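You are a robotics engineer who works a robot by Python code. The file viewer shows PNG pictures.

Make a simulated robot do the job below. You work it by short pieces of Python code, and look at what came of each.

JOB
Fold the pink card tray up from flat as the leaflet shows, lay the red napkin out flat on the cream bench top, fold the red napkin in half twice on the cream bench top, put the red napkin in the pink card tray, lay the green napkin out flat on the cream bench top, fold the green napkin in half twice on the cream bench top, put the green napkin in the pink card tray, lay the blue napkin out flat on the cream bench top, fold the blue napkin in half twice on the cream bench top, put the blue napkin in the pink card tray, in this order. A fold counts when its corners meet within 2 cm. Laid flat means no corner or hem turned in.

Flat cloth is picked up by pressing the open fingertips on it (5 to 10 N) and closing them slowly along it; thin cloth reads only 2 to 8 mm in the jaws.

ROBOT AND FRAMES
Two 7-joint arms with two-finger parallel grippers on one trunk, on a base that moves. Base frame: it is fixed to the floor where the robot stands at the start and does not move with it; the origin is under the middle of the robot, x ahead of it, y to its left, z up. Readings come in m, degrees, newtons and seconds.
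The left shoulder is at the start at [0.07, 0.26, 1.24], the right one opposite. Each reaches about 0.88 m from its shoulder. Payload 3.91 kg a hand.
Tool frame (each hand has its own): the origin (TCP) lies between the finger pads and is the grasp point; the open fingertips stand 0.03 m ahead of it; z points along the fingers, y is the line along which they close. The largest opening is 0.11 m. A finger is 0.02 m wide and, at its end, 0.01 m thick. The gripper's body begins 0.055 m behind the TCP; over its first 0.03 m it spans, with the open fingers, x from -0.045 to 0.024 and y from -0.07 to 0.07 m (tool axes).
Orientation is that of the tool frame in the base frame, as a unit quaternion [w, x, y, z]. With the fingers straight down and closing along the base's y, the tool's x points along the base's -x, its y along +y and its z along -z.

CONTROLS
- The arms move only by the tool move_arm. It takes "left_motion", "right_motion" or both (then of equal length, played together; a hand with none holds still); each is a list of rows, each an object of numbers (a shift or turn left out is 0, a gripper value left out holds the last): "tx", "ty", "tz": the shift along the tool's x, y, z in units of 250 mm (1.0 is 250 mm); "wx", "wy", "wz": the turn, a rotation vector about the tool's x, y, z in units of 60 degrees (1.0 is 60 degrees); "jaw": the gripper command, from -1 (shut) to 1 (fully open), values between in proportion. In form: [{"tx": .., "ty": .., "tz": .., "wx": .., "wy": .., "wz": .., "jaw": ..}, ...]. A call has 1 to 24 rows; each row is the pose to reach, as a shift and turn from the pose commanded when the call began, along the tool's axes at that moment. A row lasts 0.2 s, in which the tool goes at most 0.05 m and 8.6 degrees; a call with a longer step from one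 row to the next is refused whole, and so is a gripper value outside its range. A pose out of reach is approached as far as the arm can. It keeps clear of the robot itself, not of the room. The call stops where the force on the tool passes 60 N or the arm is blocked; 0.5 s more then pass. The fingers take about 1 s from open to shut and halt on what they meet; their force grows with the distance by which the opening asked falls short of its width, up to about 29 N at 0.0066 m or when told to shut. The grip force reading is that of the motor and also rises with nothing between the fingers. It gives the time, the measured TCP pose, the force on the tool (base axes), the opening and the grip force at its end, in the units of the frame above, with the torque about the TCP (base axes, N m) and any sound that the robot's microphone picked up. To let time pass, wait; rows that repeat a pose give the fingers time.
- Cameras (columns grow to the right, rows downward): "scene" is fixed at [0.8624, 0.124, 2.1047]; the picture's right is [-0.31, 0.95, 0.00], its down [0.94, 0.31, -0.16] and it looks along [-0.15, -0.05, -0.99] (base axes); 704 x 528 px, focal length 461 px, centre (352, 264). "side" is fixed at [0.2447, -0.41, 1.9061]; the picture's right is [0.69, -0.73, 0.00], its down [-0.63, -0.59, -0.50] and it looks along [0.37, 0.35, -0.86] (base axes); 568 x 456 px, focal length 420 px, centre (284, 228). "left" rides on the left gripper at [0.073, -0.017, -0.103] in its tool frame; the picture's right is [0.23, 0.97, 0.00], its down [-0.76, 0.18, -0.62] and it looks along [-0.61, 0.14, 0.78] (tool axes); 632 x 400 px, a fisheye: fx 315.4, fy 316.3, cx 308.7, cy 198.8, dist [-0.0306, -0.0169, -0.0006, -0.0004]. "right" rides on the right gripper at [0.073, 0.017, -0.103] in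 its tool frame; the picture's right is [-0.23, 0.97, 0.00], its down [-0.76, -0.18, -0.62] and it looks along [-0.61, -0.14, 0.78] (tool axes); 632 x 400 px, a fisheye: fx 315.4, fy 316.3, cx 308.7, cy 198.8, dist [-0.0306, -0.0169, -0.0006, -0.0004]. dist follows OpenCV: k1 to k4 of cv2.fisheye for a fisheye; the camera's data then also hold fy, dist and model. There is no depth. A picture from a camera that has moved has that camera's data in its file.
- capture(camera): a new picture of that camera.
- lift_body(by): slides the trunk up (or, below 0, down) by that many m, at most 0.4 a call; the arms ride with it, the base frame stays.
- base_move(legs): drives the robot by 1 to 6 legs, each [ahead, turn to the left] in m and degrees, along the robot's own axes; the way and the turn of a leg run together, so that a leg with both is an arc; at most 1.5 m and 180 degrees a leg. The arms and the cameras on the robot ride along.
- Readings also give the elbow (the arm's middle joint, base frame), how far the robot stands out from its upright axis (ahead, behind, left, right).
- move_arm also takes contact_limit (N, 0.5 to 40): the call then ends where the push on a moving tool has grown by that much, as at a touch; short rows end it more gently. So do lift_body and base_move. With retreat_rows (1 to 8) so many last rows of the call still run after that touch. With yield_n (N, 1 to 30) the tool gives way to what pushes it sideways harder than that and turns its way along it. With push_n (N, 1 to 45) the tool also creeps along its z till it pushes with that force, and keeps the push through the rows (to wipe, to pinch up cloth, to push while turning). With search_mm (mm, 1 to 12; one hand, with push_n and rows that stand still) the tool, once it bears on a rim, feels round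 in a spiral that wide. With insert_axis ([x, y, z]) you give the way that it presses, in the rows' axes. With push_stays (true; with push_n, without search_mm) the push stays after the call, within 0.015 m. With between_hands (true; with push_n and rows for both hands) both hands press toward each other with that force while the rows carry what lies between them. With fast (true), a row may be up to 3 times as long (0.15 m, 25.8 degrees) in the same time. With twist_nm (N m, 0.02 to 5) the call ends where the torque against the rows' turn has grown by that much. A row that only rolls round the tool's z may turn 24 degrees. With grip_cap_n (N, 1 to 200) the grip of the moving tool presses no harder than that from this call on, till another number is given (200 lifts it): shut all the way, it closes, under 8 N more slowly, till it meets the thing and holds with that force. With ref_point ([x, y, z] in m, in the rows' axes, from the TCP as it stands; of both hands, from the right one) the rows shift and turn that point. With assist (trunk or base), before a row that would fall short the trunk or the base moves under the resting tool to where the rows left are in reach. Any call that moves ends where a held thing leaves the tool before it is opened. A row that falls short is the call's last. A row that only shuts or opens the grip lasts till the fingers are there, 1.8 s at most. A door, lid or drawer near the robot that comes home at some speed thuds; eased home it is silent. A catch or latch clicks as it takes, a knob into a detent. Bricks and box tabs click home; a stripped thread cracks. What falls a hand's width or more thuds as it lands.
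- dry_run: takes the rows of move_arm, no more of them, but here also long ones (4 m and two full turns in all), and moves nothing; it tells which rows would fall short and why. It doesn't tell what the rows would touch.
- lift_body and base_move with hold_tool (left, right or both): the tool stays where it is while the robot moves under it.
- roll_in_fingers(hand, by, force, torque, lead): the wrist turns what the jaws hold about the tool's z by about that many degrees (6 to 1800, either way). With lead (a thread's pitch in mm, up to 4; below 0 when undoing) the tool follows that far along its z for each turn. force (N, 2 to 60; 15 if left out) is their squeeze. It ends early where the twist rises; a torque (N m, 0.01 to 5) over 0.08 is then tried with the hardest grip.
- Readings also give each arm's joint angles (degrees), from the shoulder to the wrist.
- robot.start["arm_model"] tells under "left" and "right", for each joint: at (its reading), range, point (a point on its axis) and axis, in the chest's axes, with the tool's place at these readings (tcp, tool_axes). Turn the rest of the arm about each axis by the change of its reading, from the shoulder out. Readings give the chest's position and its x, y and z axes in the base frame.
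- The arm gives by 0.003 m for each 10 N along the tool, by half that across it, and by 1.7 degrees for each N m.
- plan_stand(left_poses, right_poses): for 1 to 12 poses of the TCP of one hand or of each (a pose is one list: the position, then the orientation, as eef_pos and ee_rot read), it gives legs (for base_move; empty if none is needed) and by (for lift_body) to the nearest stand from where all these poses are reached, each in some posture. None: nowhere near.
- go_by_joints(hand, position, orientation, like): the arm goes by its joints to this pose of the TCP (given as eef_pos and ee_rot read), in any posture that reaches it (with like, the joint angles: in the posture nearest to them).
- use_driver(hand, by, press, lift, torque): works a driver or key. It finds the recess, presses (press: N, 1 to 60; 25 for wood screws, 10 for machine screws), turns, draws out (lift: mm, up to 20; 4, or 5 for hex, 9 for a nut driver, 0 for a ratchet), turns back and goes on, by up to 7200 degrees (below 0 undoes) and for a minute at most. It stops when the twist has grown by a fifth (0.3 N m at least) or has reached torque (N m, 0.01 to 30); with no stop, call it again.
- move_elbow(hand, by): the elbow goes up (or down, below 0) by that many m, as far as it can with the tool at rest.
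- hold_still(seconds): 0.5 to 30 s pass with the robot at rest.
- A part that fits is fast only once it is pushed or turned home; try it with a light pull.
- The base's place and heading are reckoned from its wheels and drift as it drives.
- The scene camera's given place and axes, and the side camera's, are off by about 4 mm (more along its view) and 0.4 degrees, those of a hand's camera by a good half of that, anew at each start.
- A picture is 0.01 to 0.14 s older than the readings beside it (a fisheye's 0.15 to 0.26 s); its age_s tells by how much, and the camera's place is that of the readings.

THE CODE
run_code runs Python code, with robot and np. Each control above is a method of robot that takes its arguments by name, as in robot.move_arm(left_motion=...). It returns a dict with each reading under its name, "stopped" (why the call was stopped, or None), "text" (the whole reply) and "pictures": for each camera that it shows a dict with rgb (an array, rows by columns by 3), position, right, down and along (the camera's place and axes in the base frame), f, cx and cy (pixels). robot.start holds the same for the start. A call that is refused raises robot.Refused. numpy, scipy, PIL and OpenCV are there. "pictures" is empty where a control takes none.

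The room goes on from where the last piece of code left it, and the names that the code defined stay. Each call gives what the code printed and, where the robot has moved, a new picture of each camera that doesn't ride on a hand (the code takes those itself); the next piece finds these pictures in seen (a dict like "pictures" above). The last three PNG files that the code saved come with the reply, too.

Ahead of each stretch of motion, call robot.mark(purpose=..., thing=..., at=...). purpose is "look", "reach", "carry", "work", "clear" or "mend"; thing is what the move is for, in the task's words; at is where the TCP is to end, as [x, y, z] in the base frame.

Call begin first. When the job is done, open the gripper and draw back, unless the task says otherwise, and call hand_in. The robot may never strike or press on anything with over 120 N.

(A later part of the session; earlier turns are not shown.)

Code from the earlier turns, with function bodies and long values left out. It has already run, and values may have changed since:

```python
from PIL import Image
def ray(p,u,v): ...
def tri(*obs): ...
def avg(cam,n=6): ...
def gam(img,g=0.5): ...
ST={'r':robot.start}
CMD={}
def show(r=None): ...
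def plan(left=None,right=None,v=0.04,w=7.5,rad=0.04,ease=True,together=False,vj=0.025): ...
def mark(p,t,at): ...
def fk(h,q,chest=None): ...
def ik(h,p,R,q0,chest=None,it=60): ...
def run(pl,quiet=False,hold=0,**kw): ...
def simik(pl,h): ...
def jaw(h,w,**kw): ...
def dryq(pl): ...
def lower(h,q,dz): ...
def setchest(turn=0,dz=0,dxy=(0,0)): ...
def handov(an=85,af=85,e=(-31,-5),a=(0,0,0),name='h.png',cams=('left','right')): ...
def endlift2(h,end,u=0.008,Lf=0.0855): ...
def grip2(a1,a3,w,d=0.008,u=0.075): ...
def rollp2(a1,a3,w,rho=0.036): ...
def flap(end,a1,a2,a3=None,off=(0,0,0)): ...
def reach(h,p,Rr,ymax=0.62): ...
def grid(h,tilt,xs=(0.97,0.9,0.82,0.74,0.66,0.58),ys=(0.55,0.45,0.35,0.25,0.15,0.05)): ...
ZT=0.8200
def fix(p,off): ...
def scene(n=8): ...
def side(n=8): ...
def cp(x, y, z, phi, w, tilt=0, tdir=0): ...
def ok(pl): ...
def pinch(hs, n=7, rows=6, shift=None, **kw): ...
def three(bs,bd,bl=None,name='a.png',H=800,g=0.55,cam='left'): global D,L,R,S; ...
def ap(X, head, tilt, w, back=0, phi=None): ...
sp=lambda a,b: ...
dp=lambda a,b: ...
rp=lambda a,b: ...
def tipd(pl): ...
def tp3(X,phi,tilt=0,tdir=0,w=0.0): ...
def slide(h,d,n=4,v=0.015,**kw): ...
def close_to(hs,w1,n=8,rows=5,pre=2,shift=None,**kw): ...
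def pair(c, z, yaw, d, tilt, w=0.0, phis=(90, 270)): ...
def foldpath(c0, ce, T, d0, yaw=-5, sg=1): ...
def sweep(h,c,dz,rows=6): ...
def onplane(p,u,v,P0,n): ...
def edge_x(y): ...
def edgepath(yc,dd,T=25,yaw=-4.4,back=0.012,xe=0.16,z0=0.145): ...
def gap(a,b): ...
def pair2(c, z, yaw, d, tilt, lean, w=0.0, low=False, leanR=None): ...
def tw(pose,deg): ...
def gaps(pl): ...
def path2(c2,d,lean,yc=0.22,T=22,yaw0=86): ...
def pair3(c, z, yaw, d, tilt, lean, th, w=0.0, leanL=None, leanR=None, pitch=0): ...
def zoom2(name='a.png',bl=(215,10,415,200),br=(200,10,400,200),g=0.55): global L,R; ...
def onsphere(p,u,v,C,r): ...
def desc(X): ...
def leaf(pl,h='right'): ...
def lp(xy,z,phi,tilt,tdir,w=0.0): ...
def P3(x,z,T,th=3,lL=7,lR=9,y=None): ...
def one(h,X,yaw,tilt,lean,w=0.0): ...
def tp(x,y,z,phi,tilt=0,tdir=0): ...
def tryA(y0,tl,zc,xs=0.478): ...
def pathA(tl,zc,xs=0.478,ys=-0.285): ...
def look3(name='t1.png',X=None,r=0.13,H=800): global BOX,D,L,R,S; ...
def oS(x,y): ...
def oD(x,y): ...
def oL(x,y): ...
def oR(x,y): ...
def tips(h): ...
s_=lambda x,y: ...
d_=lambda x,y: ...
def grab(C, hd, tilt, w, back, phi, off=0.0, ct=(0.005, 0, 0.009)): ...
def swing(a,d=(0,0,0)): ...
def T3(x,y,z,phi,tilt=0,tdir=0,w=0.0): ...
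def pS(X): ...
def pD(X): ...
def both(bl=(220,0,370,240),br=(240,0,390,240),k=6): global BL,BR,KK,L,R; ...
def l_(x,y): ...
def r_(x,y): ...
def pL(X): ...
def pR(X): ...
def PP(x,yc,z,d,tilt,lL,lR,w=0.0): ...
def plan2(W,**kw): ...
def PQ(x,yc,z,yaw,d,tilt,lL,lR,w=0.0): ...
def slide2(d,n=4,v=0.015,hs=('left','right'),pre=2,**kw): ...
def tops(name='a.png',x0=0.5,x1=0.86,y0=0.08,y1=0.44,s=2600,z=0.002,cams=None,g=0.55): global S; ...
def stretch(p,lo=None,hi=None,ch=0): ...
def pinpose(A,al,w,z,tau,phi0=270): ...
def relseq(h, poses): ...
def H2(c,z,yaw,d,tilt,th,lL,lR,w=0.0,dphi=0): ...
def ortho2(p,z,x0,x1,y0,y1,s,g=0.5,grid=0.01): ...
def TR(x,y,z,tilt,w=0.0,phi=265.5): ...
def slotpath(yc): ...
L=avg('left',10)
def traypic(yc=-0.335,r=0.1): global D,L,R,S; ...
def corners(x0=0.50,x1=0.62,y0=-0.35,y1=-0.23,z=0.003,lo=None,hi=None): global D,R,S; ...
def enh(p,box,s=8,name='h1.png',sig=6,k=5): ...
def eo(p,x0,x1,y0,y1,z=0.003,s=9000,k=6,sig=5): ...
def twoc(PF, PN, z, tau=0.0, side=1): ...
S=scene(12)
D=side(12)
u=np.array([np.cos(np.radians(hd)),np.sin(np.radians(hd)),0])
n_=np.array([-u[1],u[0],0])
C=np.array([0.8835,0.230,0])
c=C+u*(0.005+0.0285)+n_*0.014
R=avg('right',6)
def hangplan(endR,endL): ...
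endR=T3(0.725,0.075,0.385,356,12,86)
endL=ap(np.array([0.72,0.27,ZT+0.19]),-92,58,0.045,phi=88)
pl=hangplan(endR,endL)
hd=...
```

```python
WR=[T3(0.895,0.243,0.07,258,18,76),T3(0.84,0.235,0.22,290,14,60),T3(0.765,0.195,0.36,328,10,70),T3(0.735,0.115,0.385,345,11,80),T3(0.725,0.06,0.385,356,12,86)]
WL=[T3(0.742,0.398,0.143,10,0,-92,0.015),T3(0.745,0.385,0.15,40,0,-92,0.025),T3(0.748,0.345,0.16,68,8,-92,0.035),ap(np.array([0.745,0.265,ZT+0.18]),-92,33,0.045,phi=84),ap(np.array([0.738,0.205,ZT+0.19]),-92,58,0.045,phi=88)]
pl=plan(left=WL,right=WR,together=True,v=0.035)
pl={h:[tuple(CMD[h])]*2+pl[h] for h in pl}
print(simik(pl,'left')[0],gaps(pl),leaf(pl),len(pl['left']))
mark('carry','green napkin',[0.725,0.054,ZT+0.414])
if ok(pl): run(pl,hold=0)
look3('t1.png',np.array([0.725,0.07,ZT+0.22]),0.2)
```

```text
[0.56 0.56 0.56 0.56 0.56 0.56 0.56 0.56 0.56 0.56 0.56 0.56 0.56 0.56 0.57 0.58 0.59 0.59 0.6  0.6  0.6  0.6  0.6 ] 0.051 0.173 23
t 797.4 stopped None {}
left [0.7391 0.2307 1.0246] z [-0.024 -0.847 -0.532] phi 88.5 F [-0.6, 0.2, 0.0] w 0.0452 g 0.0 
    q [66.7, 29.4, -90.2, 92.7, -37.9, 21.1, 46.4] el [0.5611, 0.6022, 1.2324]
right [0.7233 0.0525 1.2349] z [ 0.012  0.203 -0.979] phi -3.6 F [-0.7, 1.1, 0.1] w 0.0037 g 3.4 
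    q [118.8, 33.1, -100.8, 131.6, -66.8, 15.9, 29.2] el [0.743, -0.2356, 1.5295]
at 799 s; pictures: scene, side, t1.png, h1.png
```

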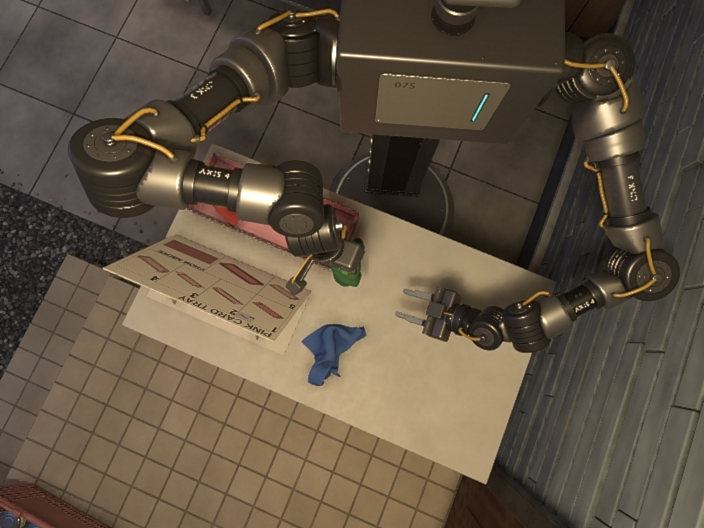

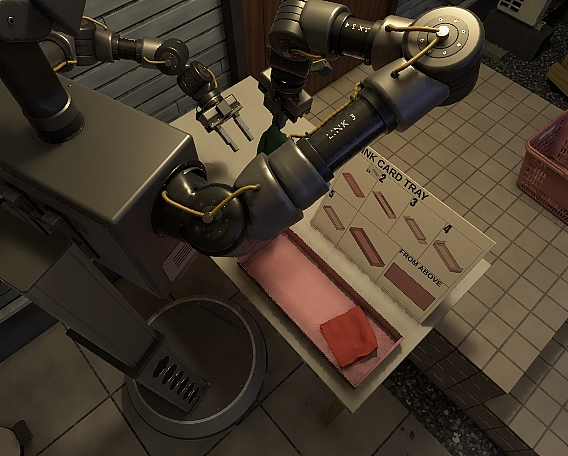

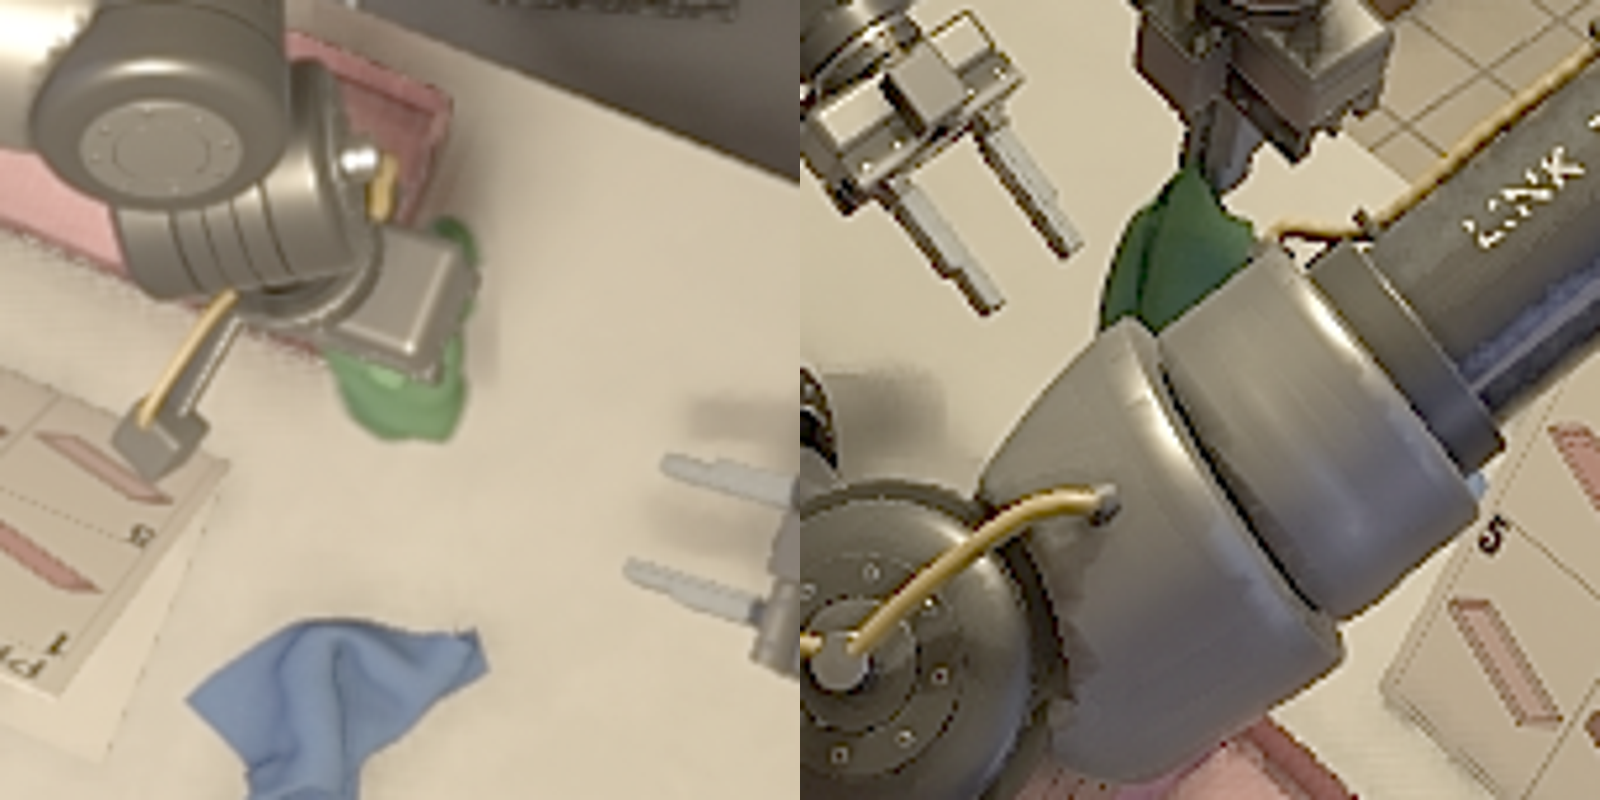

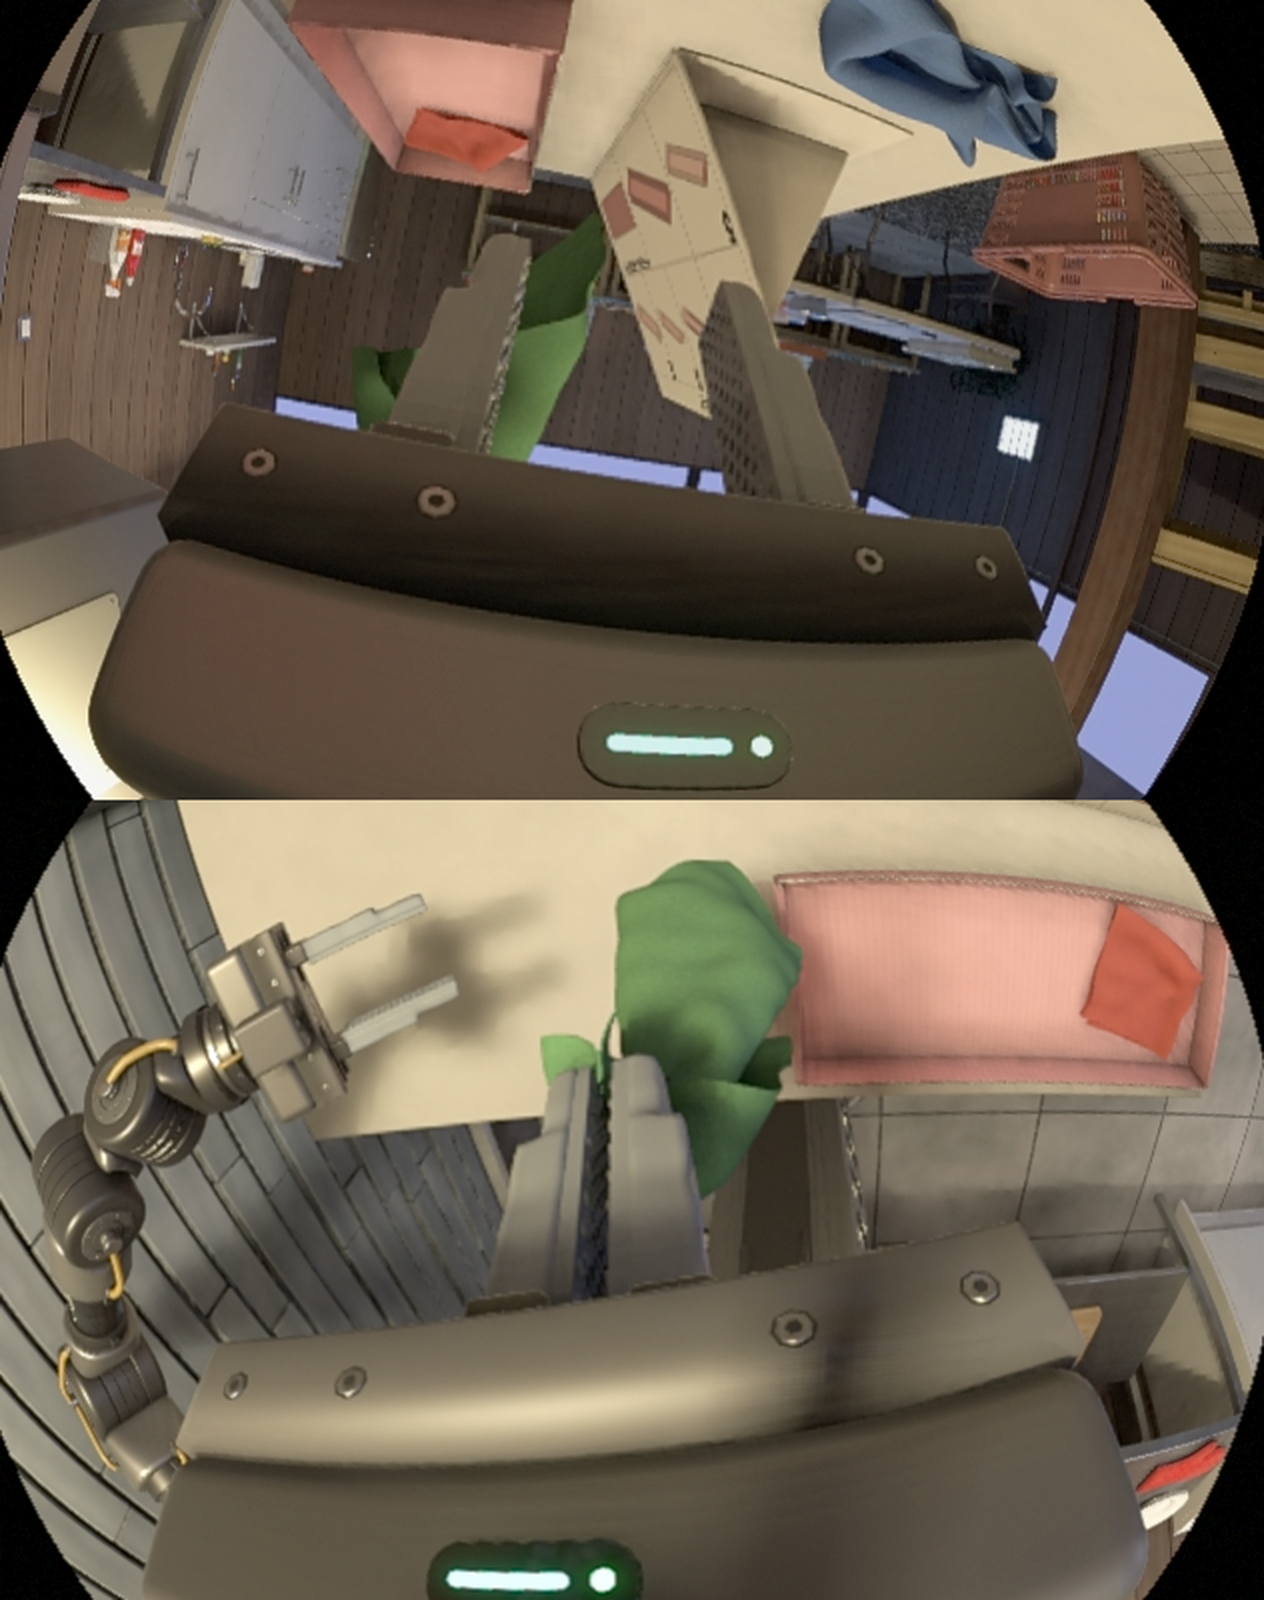

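```python
both((160,80,330,250),(250,10,420,220),5)
def onplane(p,u,v,axis,val):
    o,d=ray(p,u,v);t=(val-o[axis])/d[axis];X=o+t*d;return (X-[0,0,ZT]).round(3)
for uv in ((300,107),(292,158),(178,174),(200,174),(265,162)): print(uv,onplane(L,*uv,1,0.06))
print(tips('right')-[0,0,ZT],L['position'])
```

```text
(300, 107) [0.735 0.06  0.143]
(292, 158) [0.737 0.06  0.193]
(178, 174) [0.63  0.06  0.227]
(200, 174) [0.653 0.06  0.223]
(265, 162) [0.713 0.06  0.201]
[0.7237 0.0586 0.3855] [0.7253 0.358  1.0186]
at 799 s; pictures: h1.png
```

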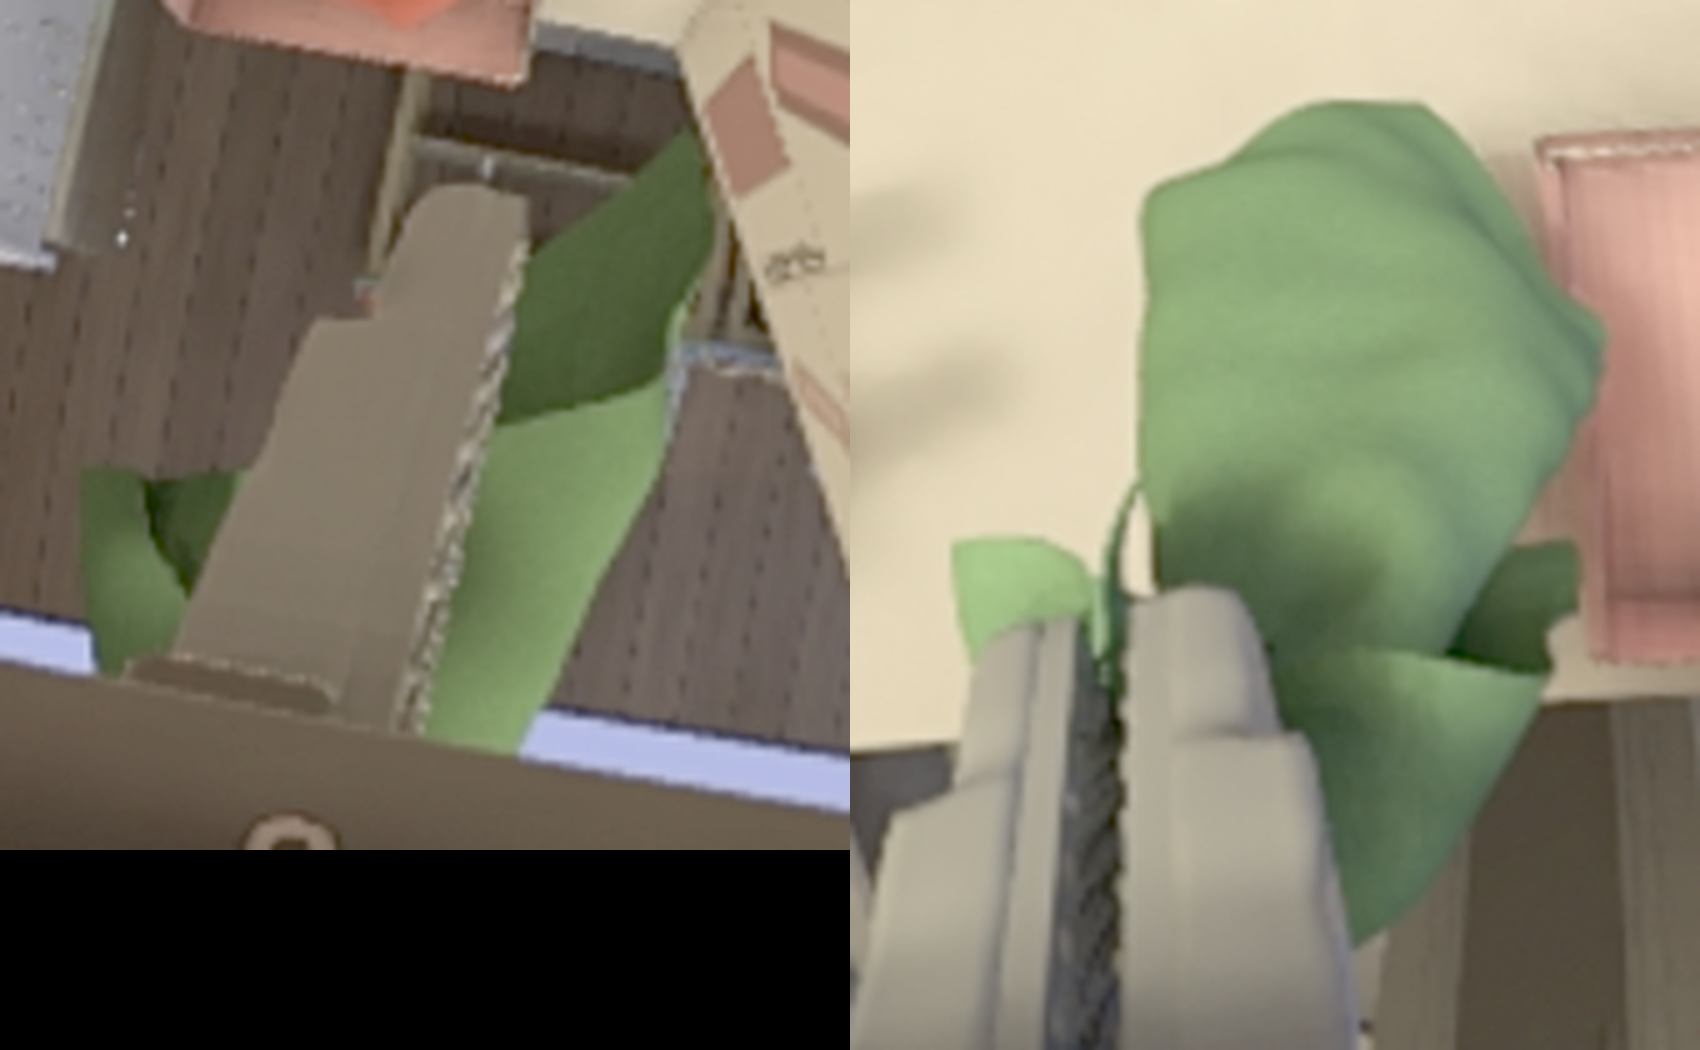

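```python
L0,R0,S0,D0=L,R,S,D
mark('carry','green napkin',[0.72,0.04,ZT+0.414])
jaw('right',0,grip_cap_n=25);show()
pl=plan(right=[T3(0.722,0.05,0.385,310,12,86),T3(0.72,0.04,0.385,268,12,86)],w=8)
print(leaf(pl))
if ok(pl): run(pl,grip_cap_n=200)
look3('t1.png',np.array([0.725,0.07,ZT+0.22]),0.2)
```

```text
t 799.6 stopped None {}
left [0.7388 0.2308 1.0244] z [-0.024 -0.847 -0.532] phi 88.5 F [0.1, 0.2, 1.5] w 0.0452 g 0.1 
    q [66.7, 29.4, -90.2, 92.8, -37.9, 21.1, 46.4] el [0.5611, 0.6022, 1.2324]
right [0.7234 0.0527 1.2346] z [ 0.013  0.201 -0.98 ] phi -3.9 F [0.2, -0.4, 0.3] w 0.0027 g 29.1 
    q [118.8, 33.1, -100.8, 131.5, -66.8, 15.9, 29.2] el [0.7407, -0.2362, 1.526]
0.247
t 803.0 stopped None {}
left [0.7387 0.2306 1.0245] z [-0.022 -0.846 -0.533] phi 88.5 F [-0.6, 0.4, -0.7] w 0.0452 g 0.0 
    q [66.6, 29.3, -90.3, 92.5, -37.8, 21.1, 46.2] el [0.5627, 0.6023, 1.2346]
right [0.7185 0.0338 1.2337] z [ 0.01   0.207 -0.978] phi -91.4 F [0.5, 0.5, 0.7] w 0.0027 g 28.8 
    q [119.2, 36.4, -101.0, 134.3, -67.0, 15.9, 116.5] el [0.737, -0.2549, 1.5201]
at 804 s; pictures: scene, side, t1.png, h1.png
```

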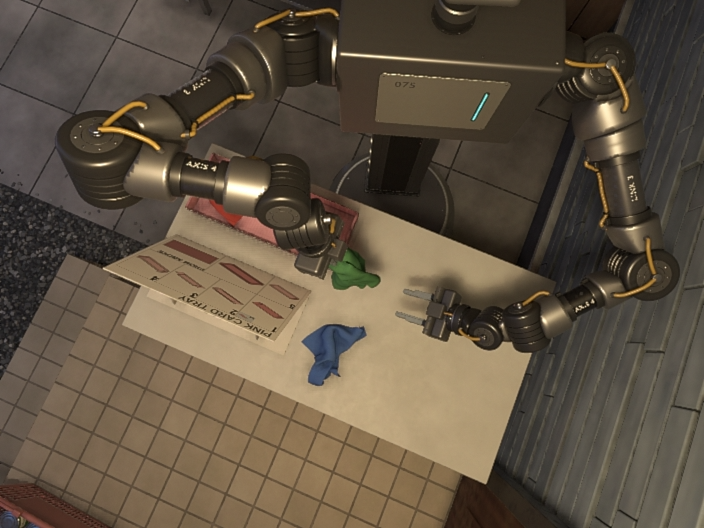

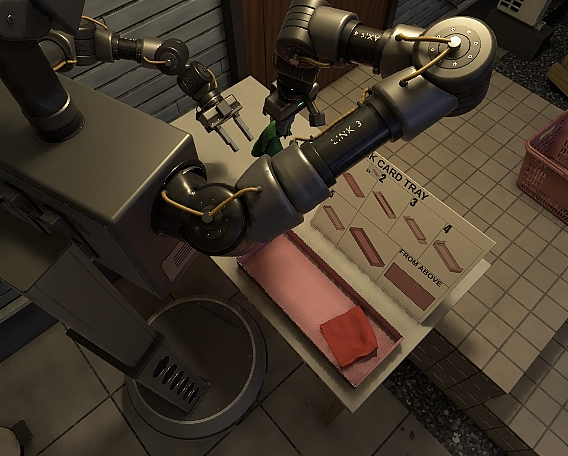

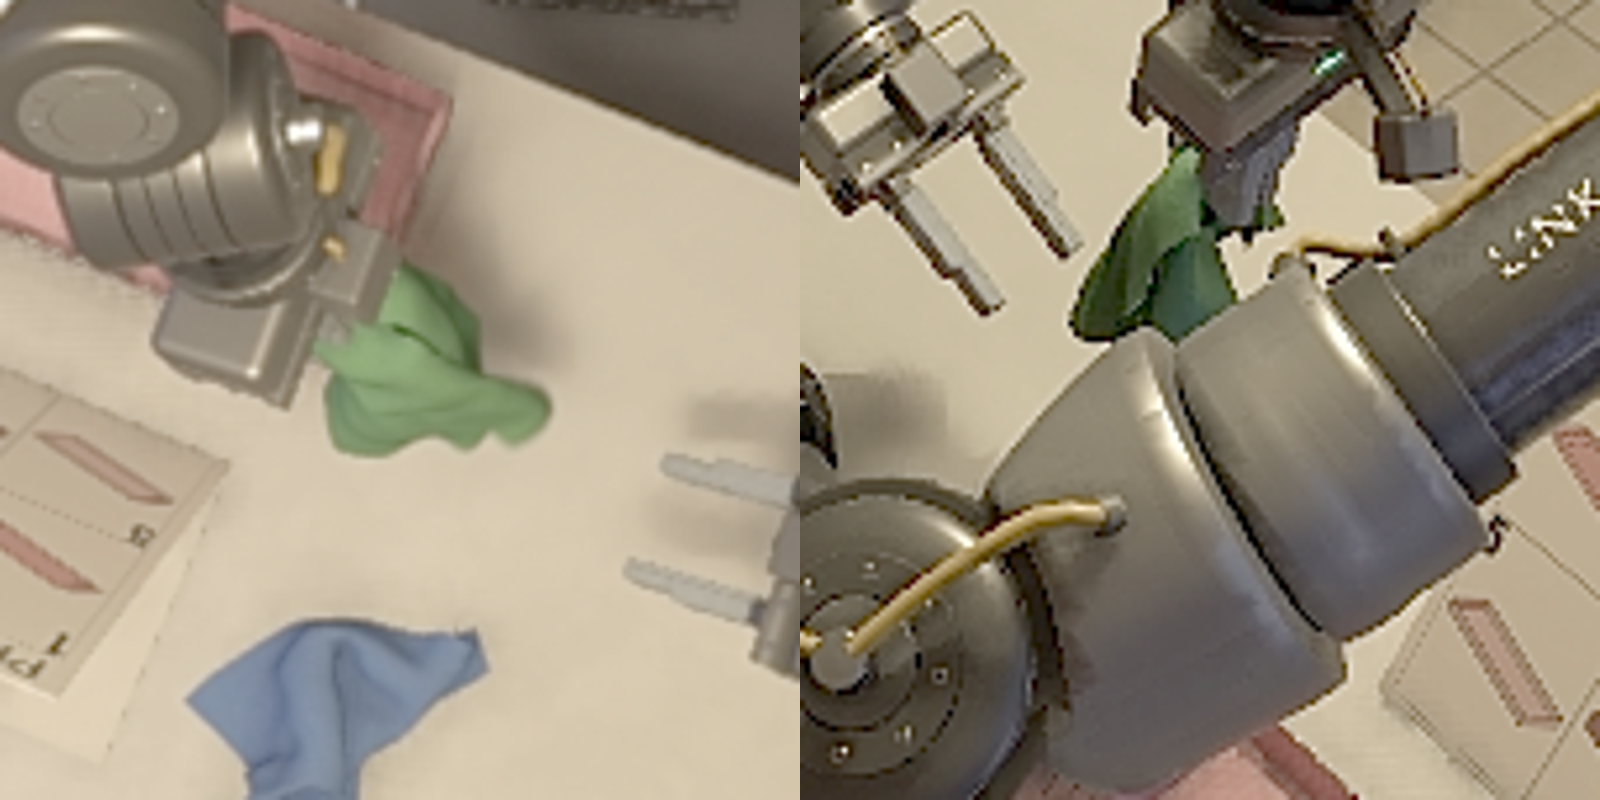

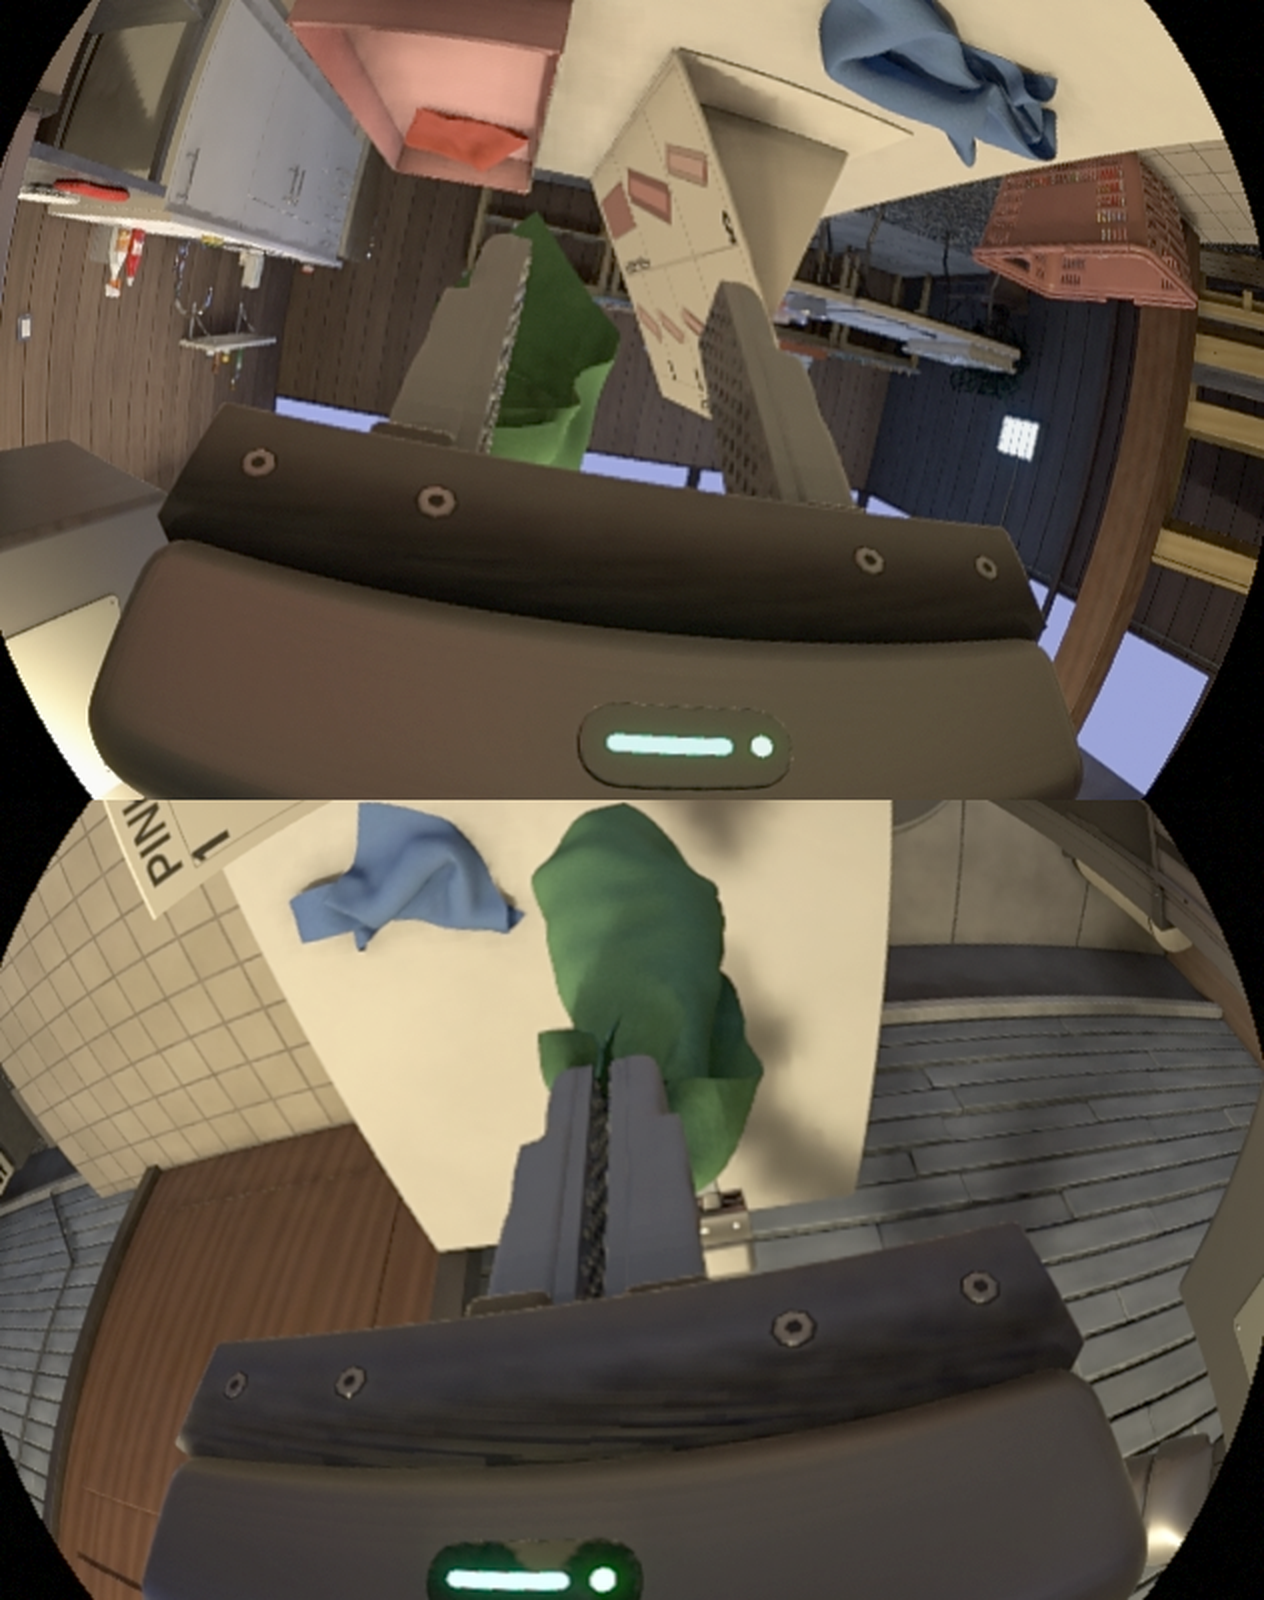

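```python
both((190,80,350,250),(240,0,410,220),5)
S=scene(12);D=side(12)
a=ortho2(S,0.22,0.64,0.82,-0.02,0.18,4500,0.5,0.01)
b=Image.fromarray(gam(D['rgb'],0.45)).crop((235,105,305,170)).resize((910,845),Image.BICUBIC)
im=Image.new('RGB',(a.width+b.width,max(a.height,b.height)));im.paste(a,(0,0));im.paste(b,(a.width,0));im.save('a.png');print(a.size)
X,e=tri((L,267.5,106),(R,311,2));print(X-[0,0,ZT],e)
```

```text
(899, 809)
[0.7029 0.0315 0.1434] [0.0005, 0.0005]
at 804 s; pictures: h1.png, a.png
```

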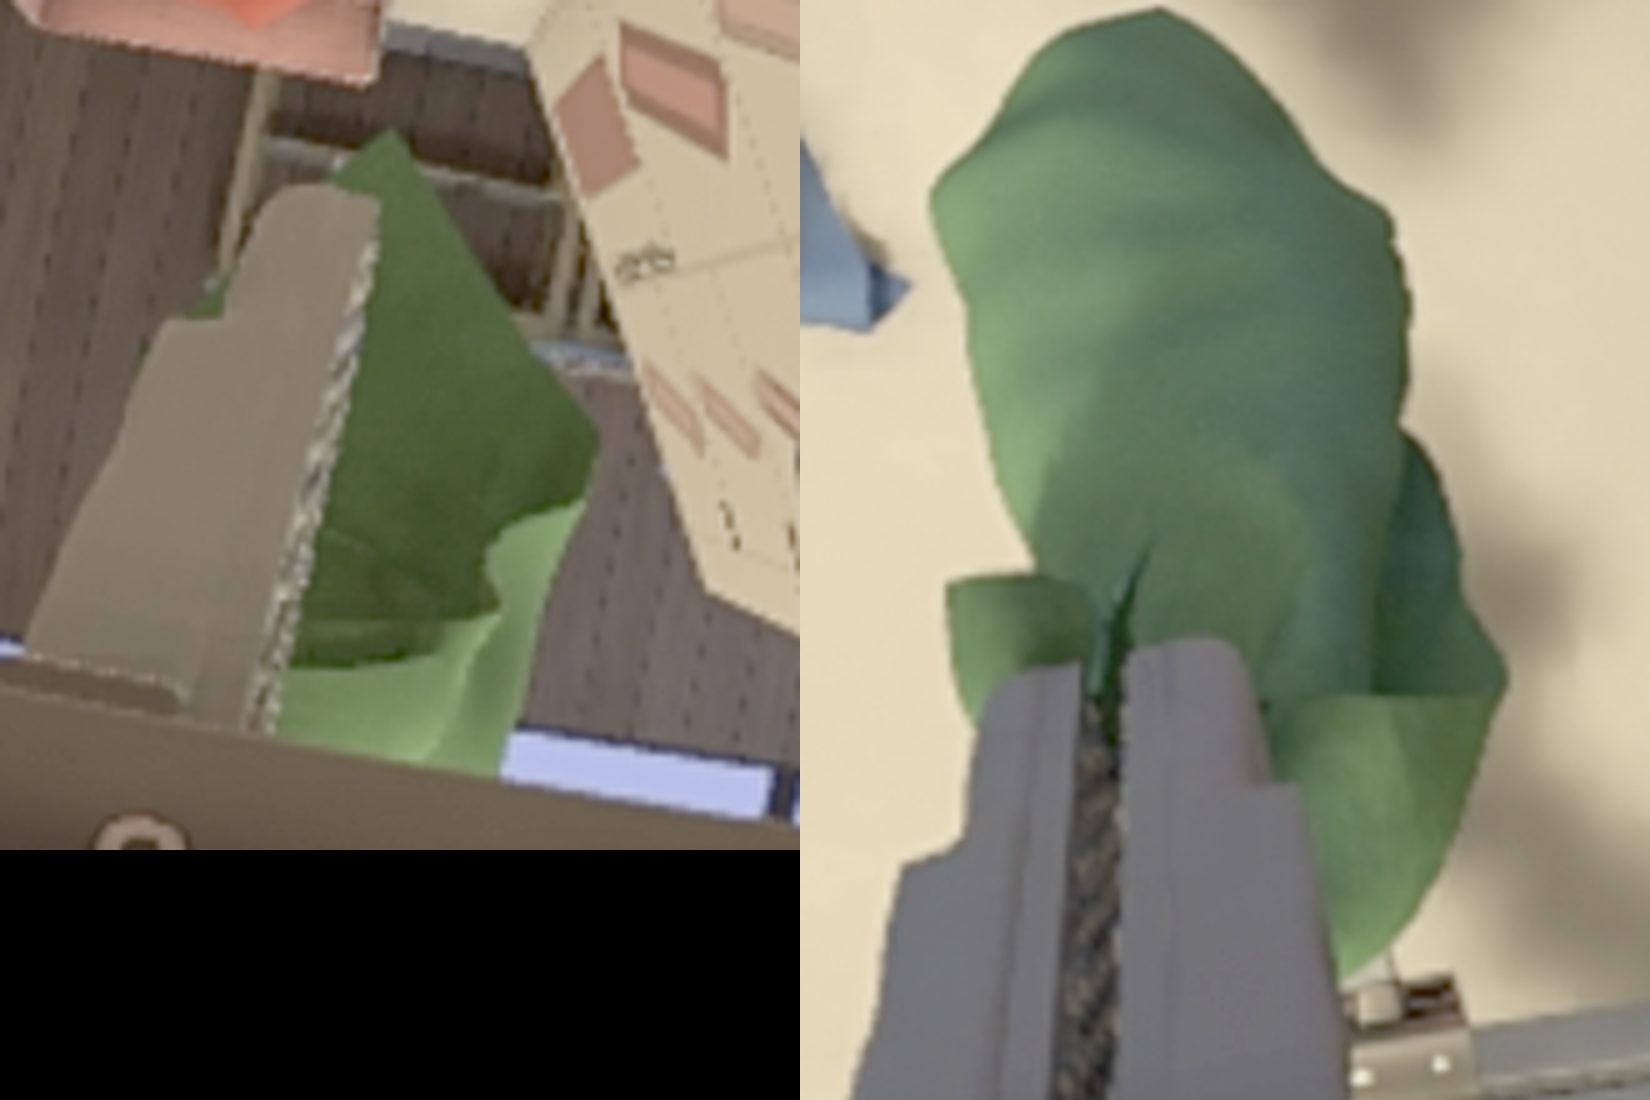

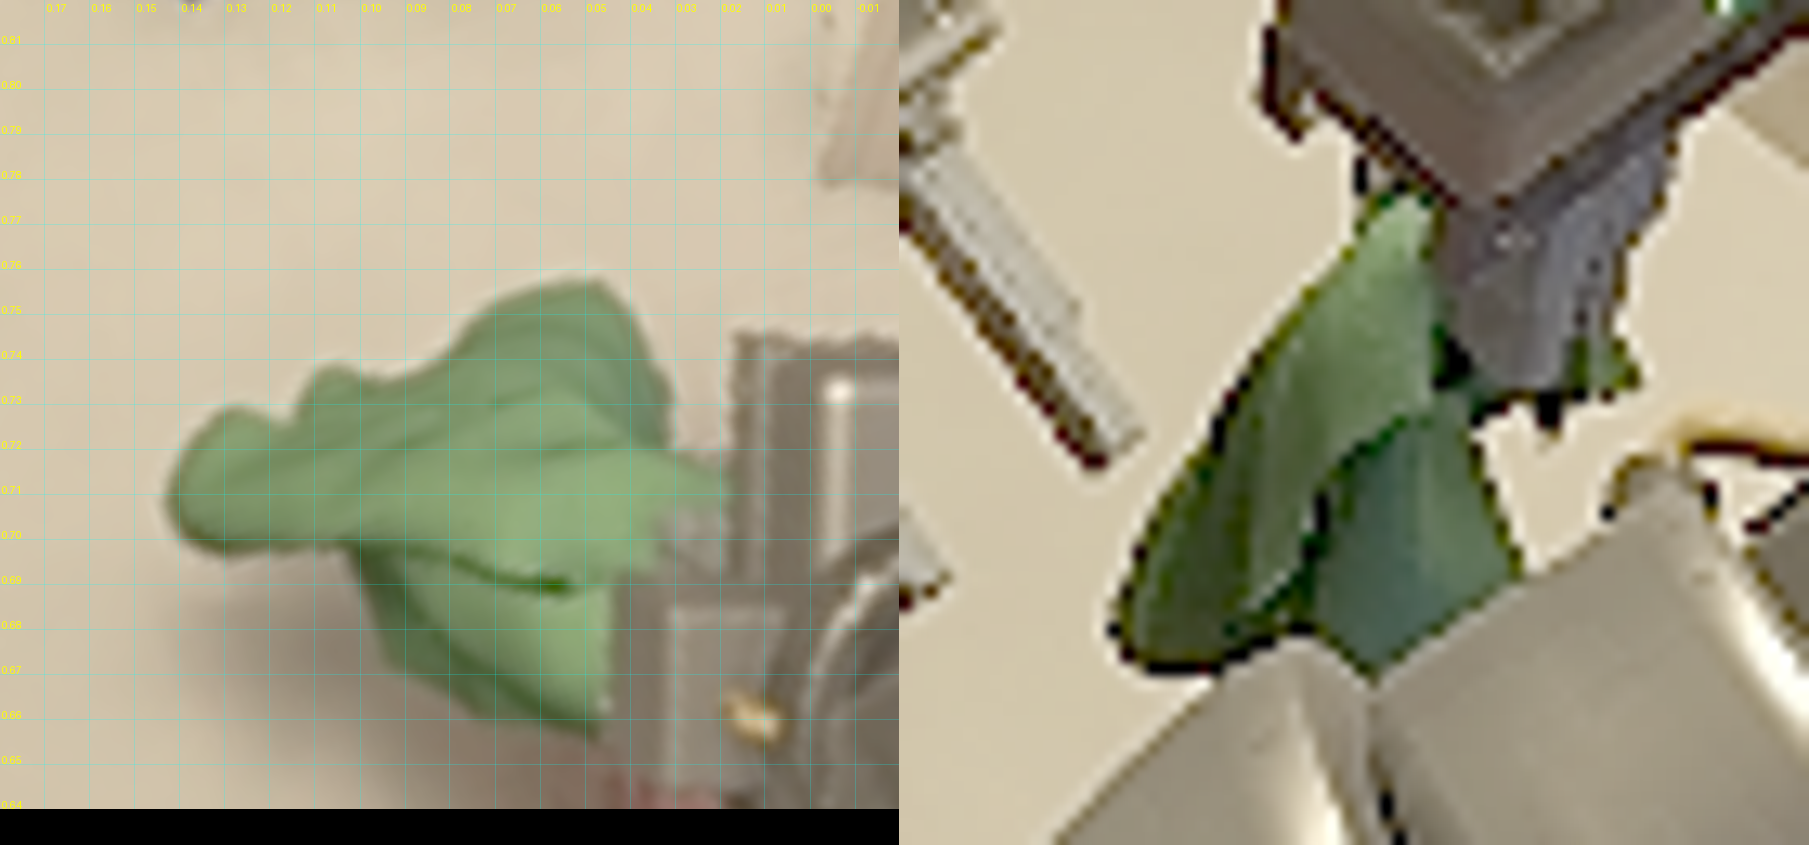

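```python
am=robot.start['arm_model']['left']
print([j['range'] for j in am['joints']] if 'joints' in am else am)
for phi_off in (180,0):
 for hd in (-75,-90):
  for tl in (100,115,130):
    out=[]
    for z in (0.25,0.33,0.41):
        e=ap(np.array([0.72,0.07,ZT+z]),hd,tl,0.04,phi=hd+phi_off)
        m=ap(np.array([0.73,0.15,ZT+z-0.03]),hd,(tl+58)/2,0.04,phi=hd+(180+phi_off)/2)
        p=plan(left=[m,e])
        s,q=simik(p,'left');t=dryq(p)
        out.append((z,float(s.max()),'ok' if 'every' in t else t[28:100]))
    print(phi_off,hd,tl,out)
```

```text
{'at': [-35.71, 130.83, 33.83, 124.43, -63.41, 20.91, 153.46], 'range': [[-66.0, 170.0], [-23.0, 147.0], [-147.0, 147.0], [2.0, 144.0], [-84.0, 84.0], [-115.0, 115.0], [-172.0, 172.0]], 'point': [[0.0698, 0.1876, 0.0001], [0.0698, 0.26, 0.0001], [0.1131, 0.3458, 0.0604], [0.2427, 0.535, 0.1967], [0.3947, 0.379, 0.1107], [0.4195, 0.3914, 0.0383], [0.4195, 0.3914, -0.0167]], 'axis': [[0.0, -1.0, -0.0002], [0.8121, 0.0001, -0.5835], [-0.3815, -0.7566, -0.5311], [0.0853, 0.5432, -0.8352], [-0.8351, -0.4183, -0.3573], [-0.4478, 0.8941, -0.0001], [-0.0005, -0.0001, 1.0]], 'slides': [False, False, False, False, False, False, False], 'tcp': [0.4196, 0.3914, -0.1517], 'tool_axes': [[-1.0, -0.001, -0.0005], [-0.001, 1.0, 0.0001], [0.0005, 0.0001, -1.0]]}
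180 -75 100 [(0.25, 0.61, 'ok'), (0.33, 0.62, 'ok'), (0.41, 0.63, 'ok')]
180 -75 115 [(0.25, 0.61, 'ok'), (0.33, 0.62, 'ok'), (0.41, 0.63, 'ok')]
180 -75 130 [(0.25, 0.61, 'ok'), (0.33, 0.62, 'ok'), (0.41, 0.63, 'ok')]
180 -90 100 [(0.25, 0.6, 'ok'), (0.33, 0.61, 'ok'), (0.41, 0.62, 'ok')]
180 -90 115 [(0.25, 0.6, 'ok'), (0.33, 0.61, 'ok'), (0.41, 0.62, 'ok')]
180 -90 130 [(0.25, 0.6, 'ok'), (0.33, 0.61, 'ok'), (0.41, 0.61, 'ok')]
0 -75 100 [(0.25, 0.62, 'ok'), (0.33, 0.63, 'ok'), (0.41, 0.64, 'ok')]
0 -75 115 [(0.25, 0.62, 'ok'), (0.33, 0.63, 'ok'), (0.41, 0.64, 'ok')]
0 -75 130 [(0.25, 0.62, 'ok'), (0.33, 0.63, "row 24 (row 24: the arm would meet the robot's body; short by 0.0 m and "), (0.41, 0.64, "row 24 (row 24: the arm would meet the robot's body; short by 0.0 m and ")]
0 -90 100 [(0.25, 0.61, 'ok'), (0.33, 0.62, 'ok'), (0.41, 0.63, 'ok')]
0 -90 115 [(0.25, 0.61, 'ok'), (0.33, 0.62, 'ok'), (0.41, 0.63, 'ok')]
0 -90 130 [(0.25, 0.61, "row 24 (row 24: the arm would meet the robot's body; short by 0.0 m and "), (0.33, 0.62, 'ok'), (0.41, 0.63, 'row 24 (row 24: joint 5, 7 at its end (1 is at the shoulder); short by 0')]
at 804 s; pictures: scene, side
```

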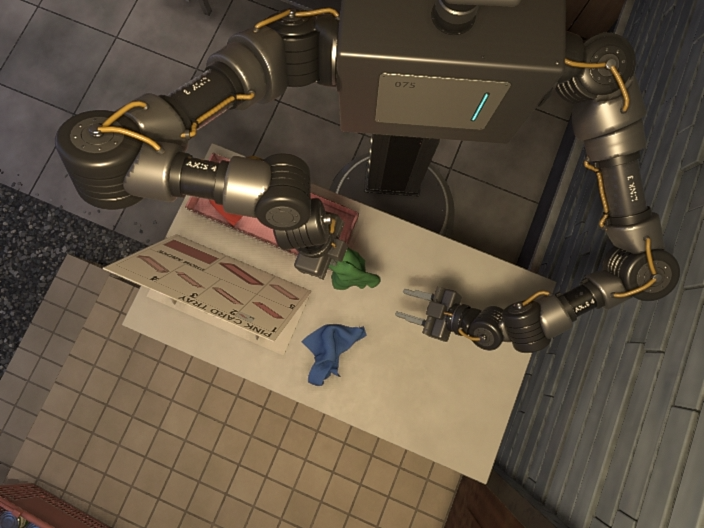

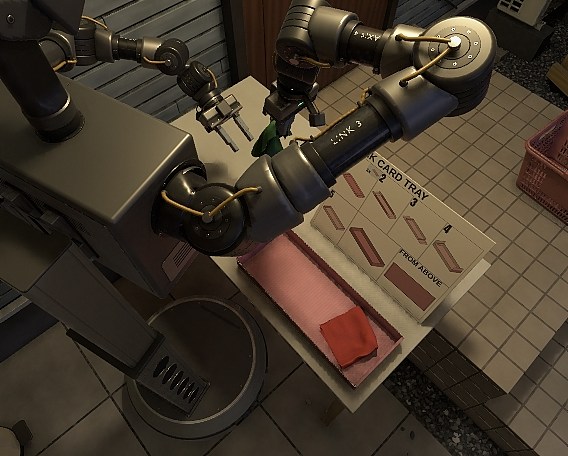

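```python
Ce=np.array([0.702,0.054,ZT+0.288])
WR=[T3(0.72,0.045,0.47,248,12,86),T3(0.72,0.052,0.53,232,12,86)]
WL=[ap(np.array([0.715,0.165,ZT+0.215]),-84,95,0.042,phi=96),grab(Ce,-76,126,0.04,0.08,104)]
pl=plan(left=WL,right=WR,together=True,v=0.035,w=7.5)
print(simik(pl,'left'),gaps(pl),leaf(pl),len(pl['left']))
def lowest(pl,h):
    q=np.array(ST['r'][h+'_joint angles']);m=9
    for p,Rr,w in pl[h]:
        q,_=ik(h,p,Rr,q);m=min(m,fk(h,q)[2][3:,2].min()-ZT)
    return round(m,3)
print(lowest(pl,'left'))
mark('reach','green napkin',[float(x) for x in WL[-1][0]])
if ok(pl): run(pl)
look3('t1.png',Ce+[0,0,0.05],0.2)
```

```text
(array([0.6 , 0.61, 0.61, 0.6 , 0.59, 0.58, 0.56, 0.54, 0.52, 0.5 , 0.49]), array([ 25.,  16., -71.,  82.,   3.,  55.,  37.])) 0.238 0.253 11
0.128
t 806.5 stopped None {}
left [0.6848 0.1277 1.0602] z [ 0.198 -0.785  0.587] phi -75.4 F [0.2, 0.4, -0.1] w 0.0399 g 0.1 
    q [25.0, 15.7, -70.6, 82.2, 3.1, 54.5, 37.0] el [0.4365, 0.4843, 1.0382]
right [0.7197 0.0448 1.3795] z [ 0.008  0.204 -0.979] phi -128.2 F [0.5, 0.1, -0.5] w 0.0027 g 29.0 
    q [136.3, 33.8, -96.4, 121.7, -71.8, 39.3, 148.0] el [0.6811, -0.2532, 1.6077]
at 807 s; pictures: scene, side, t1.png, h1.png
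```

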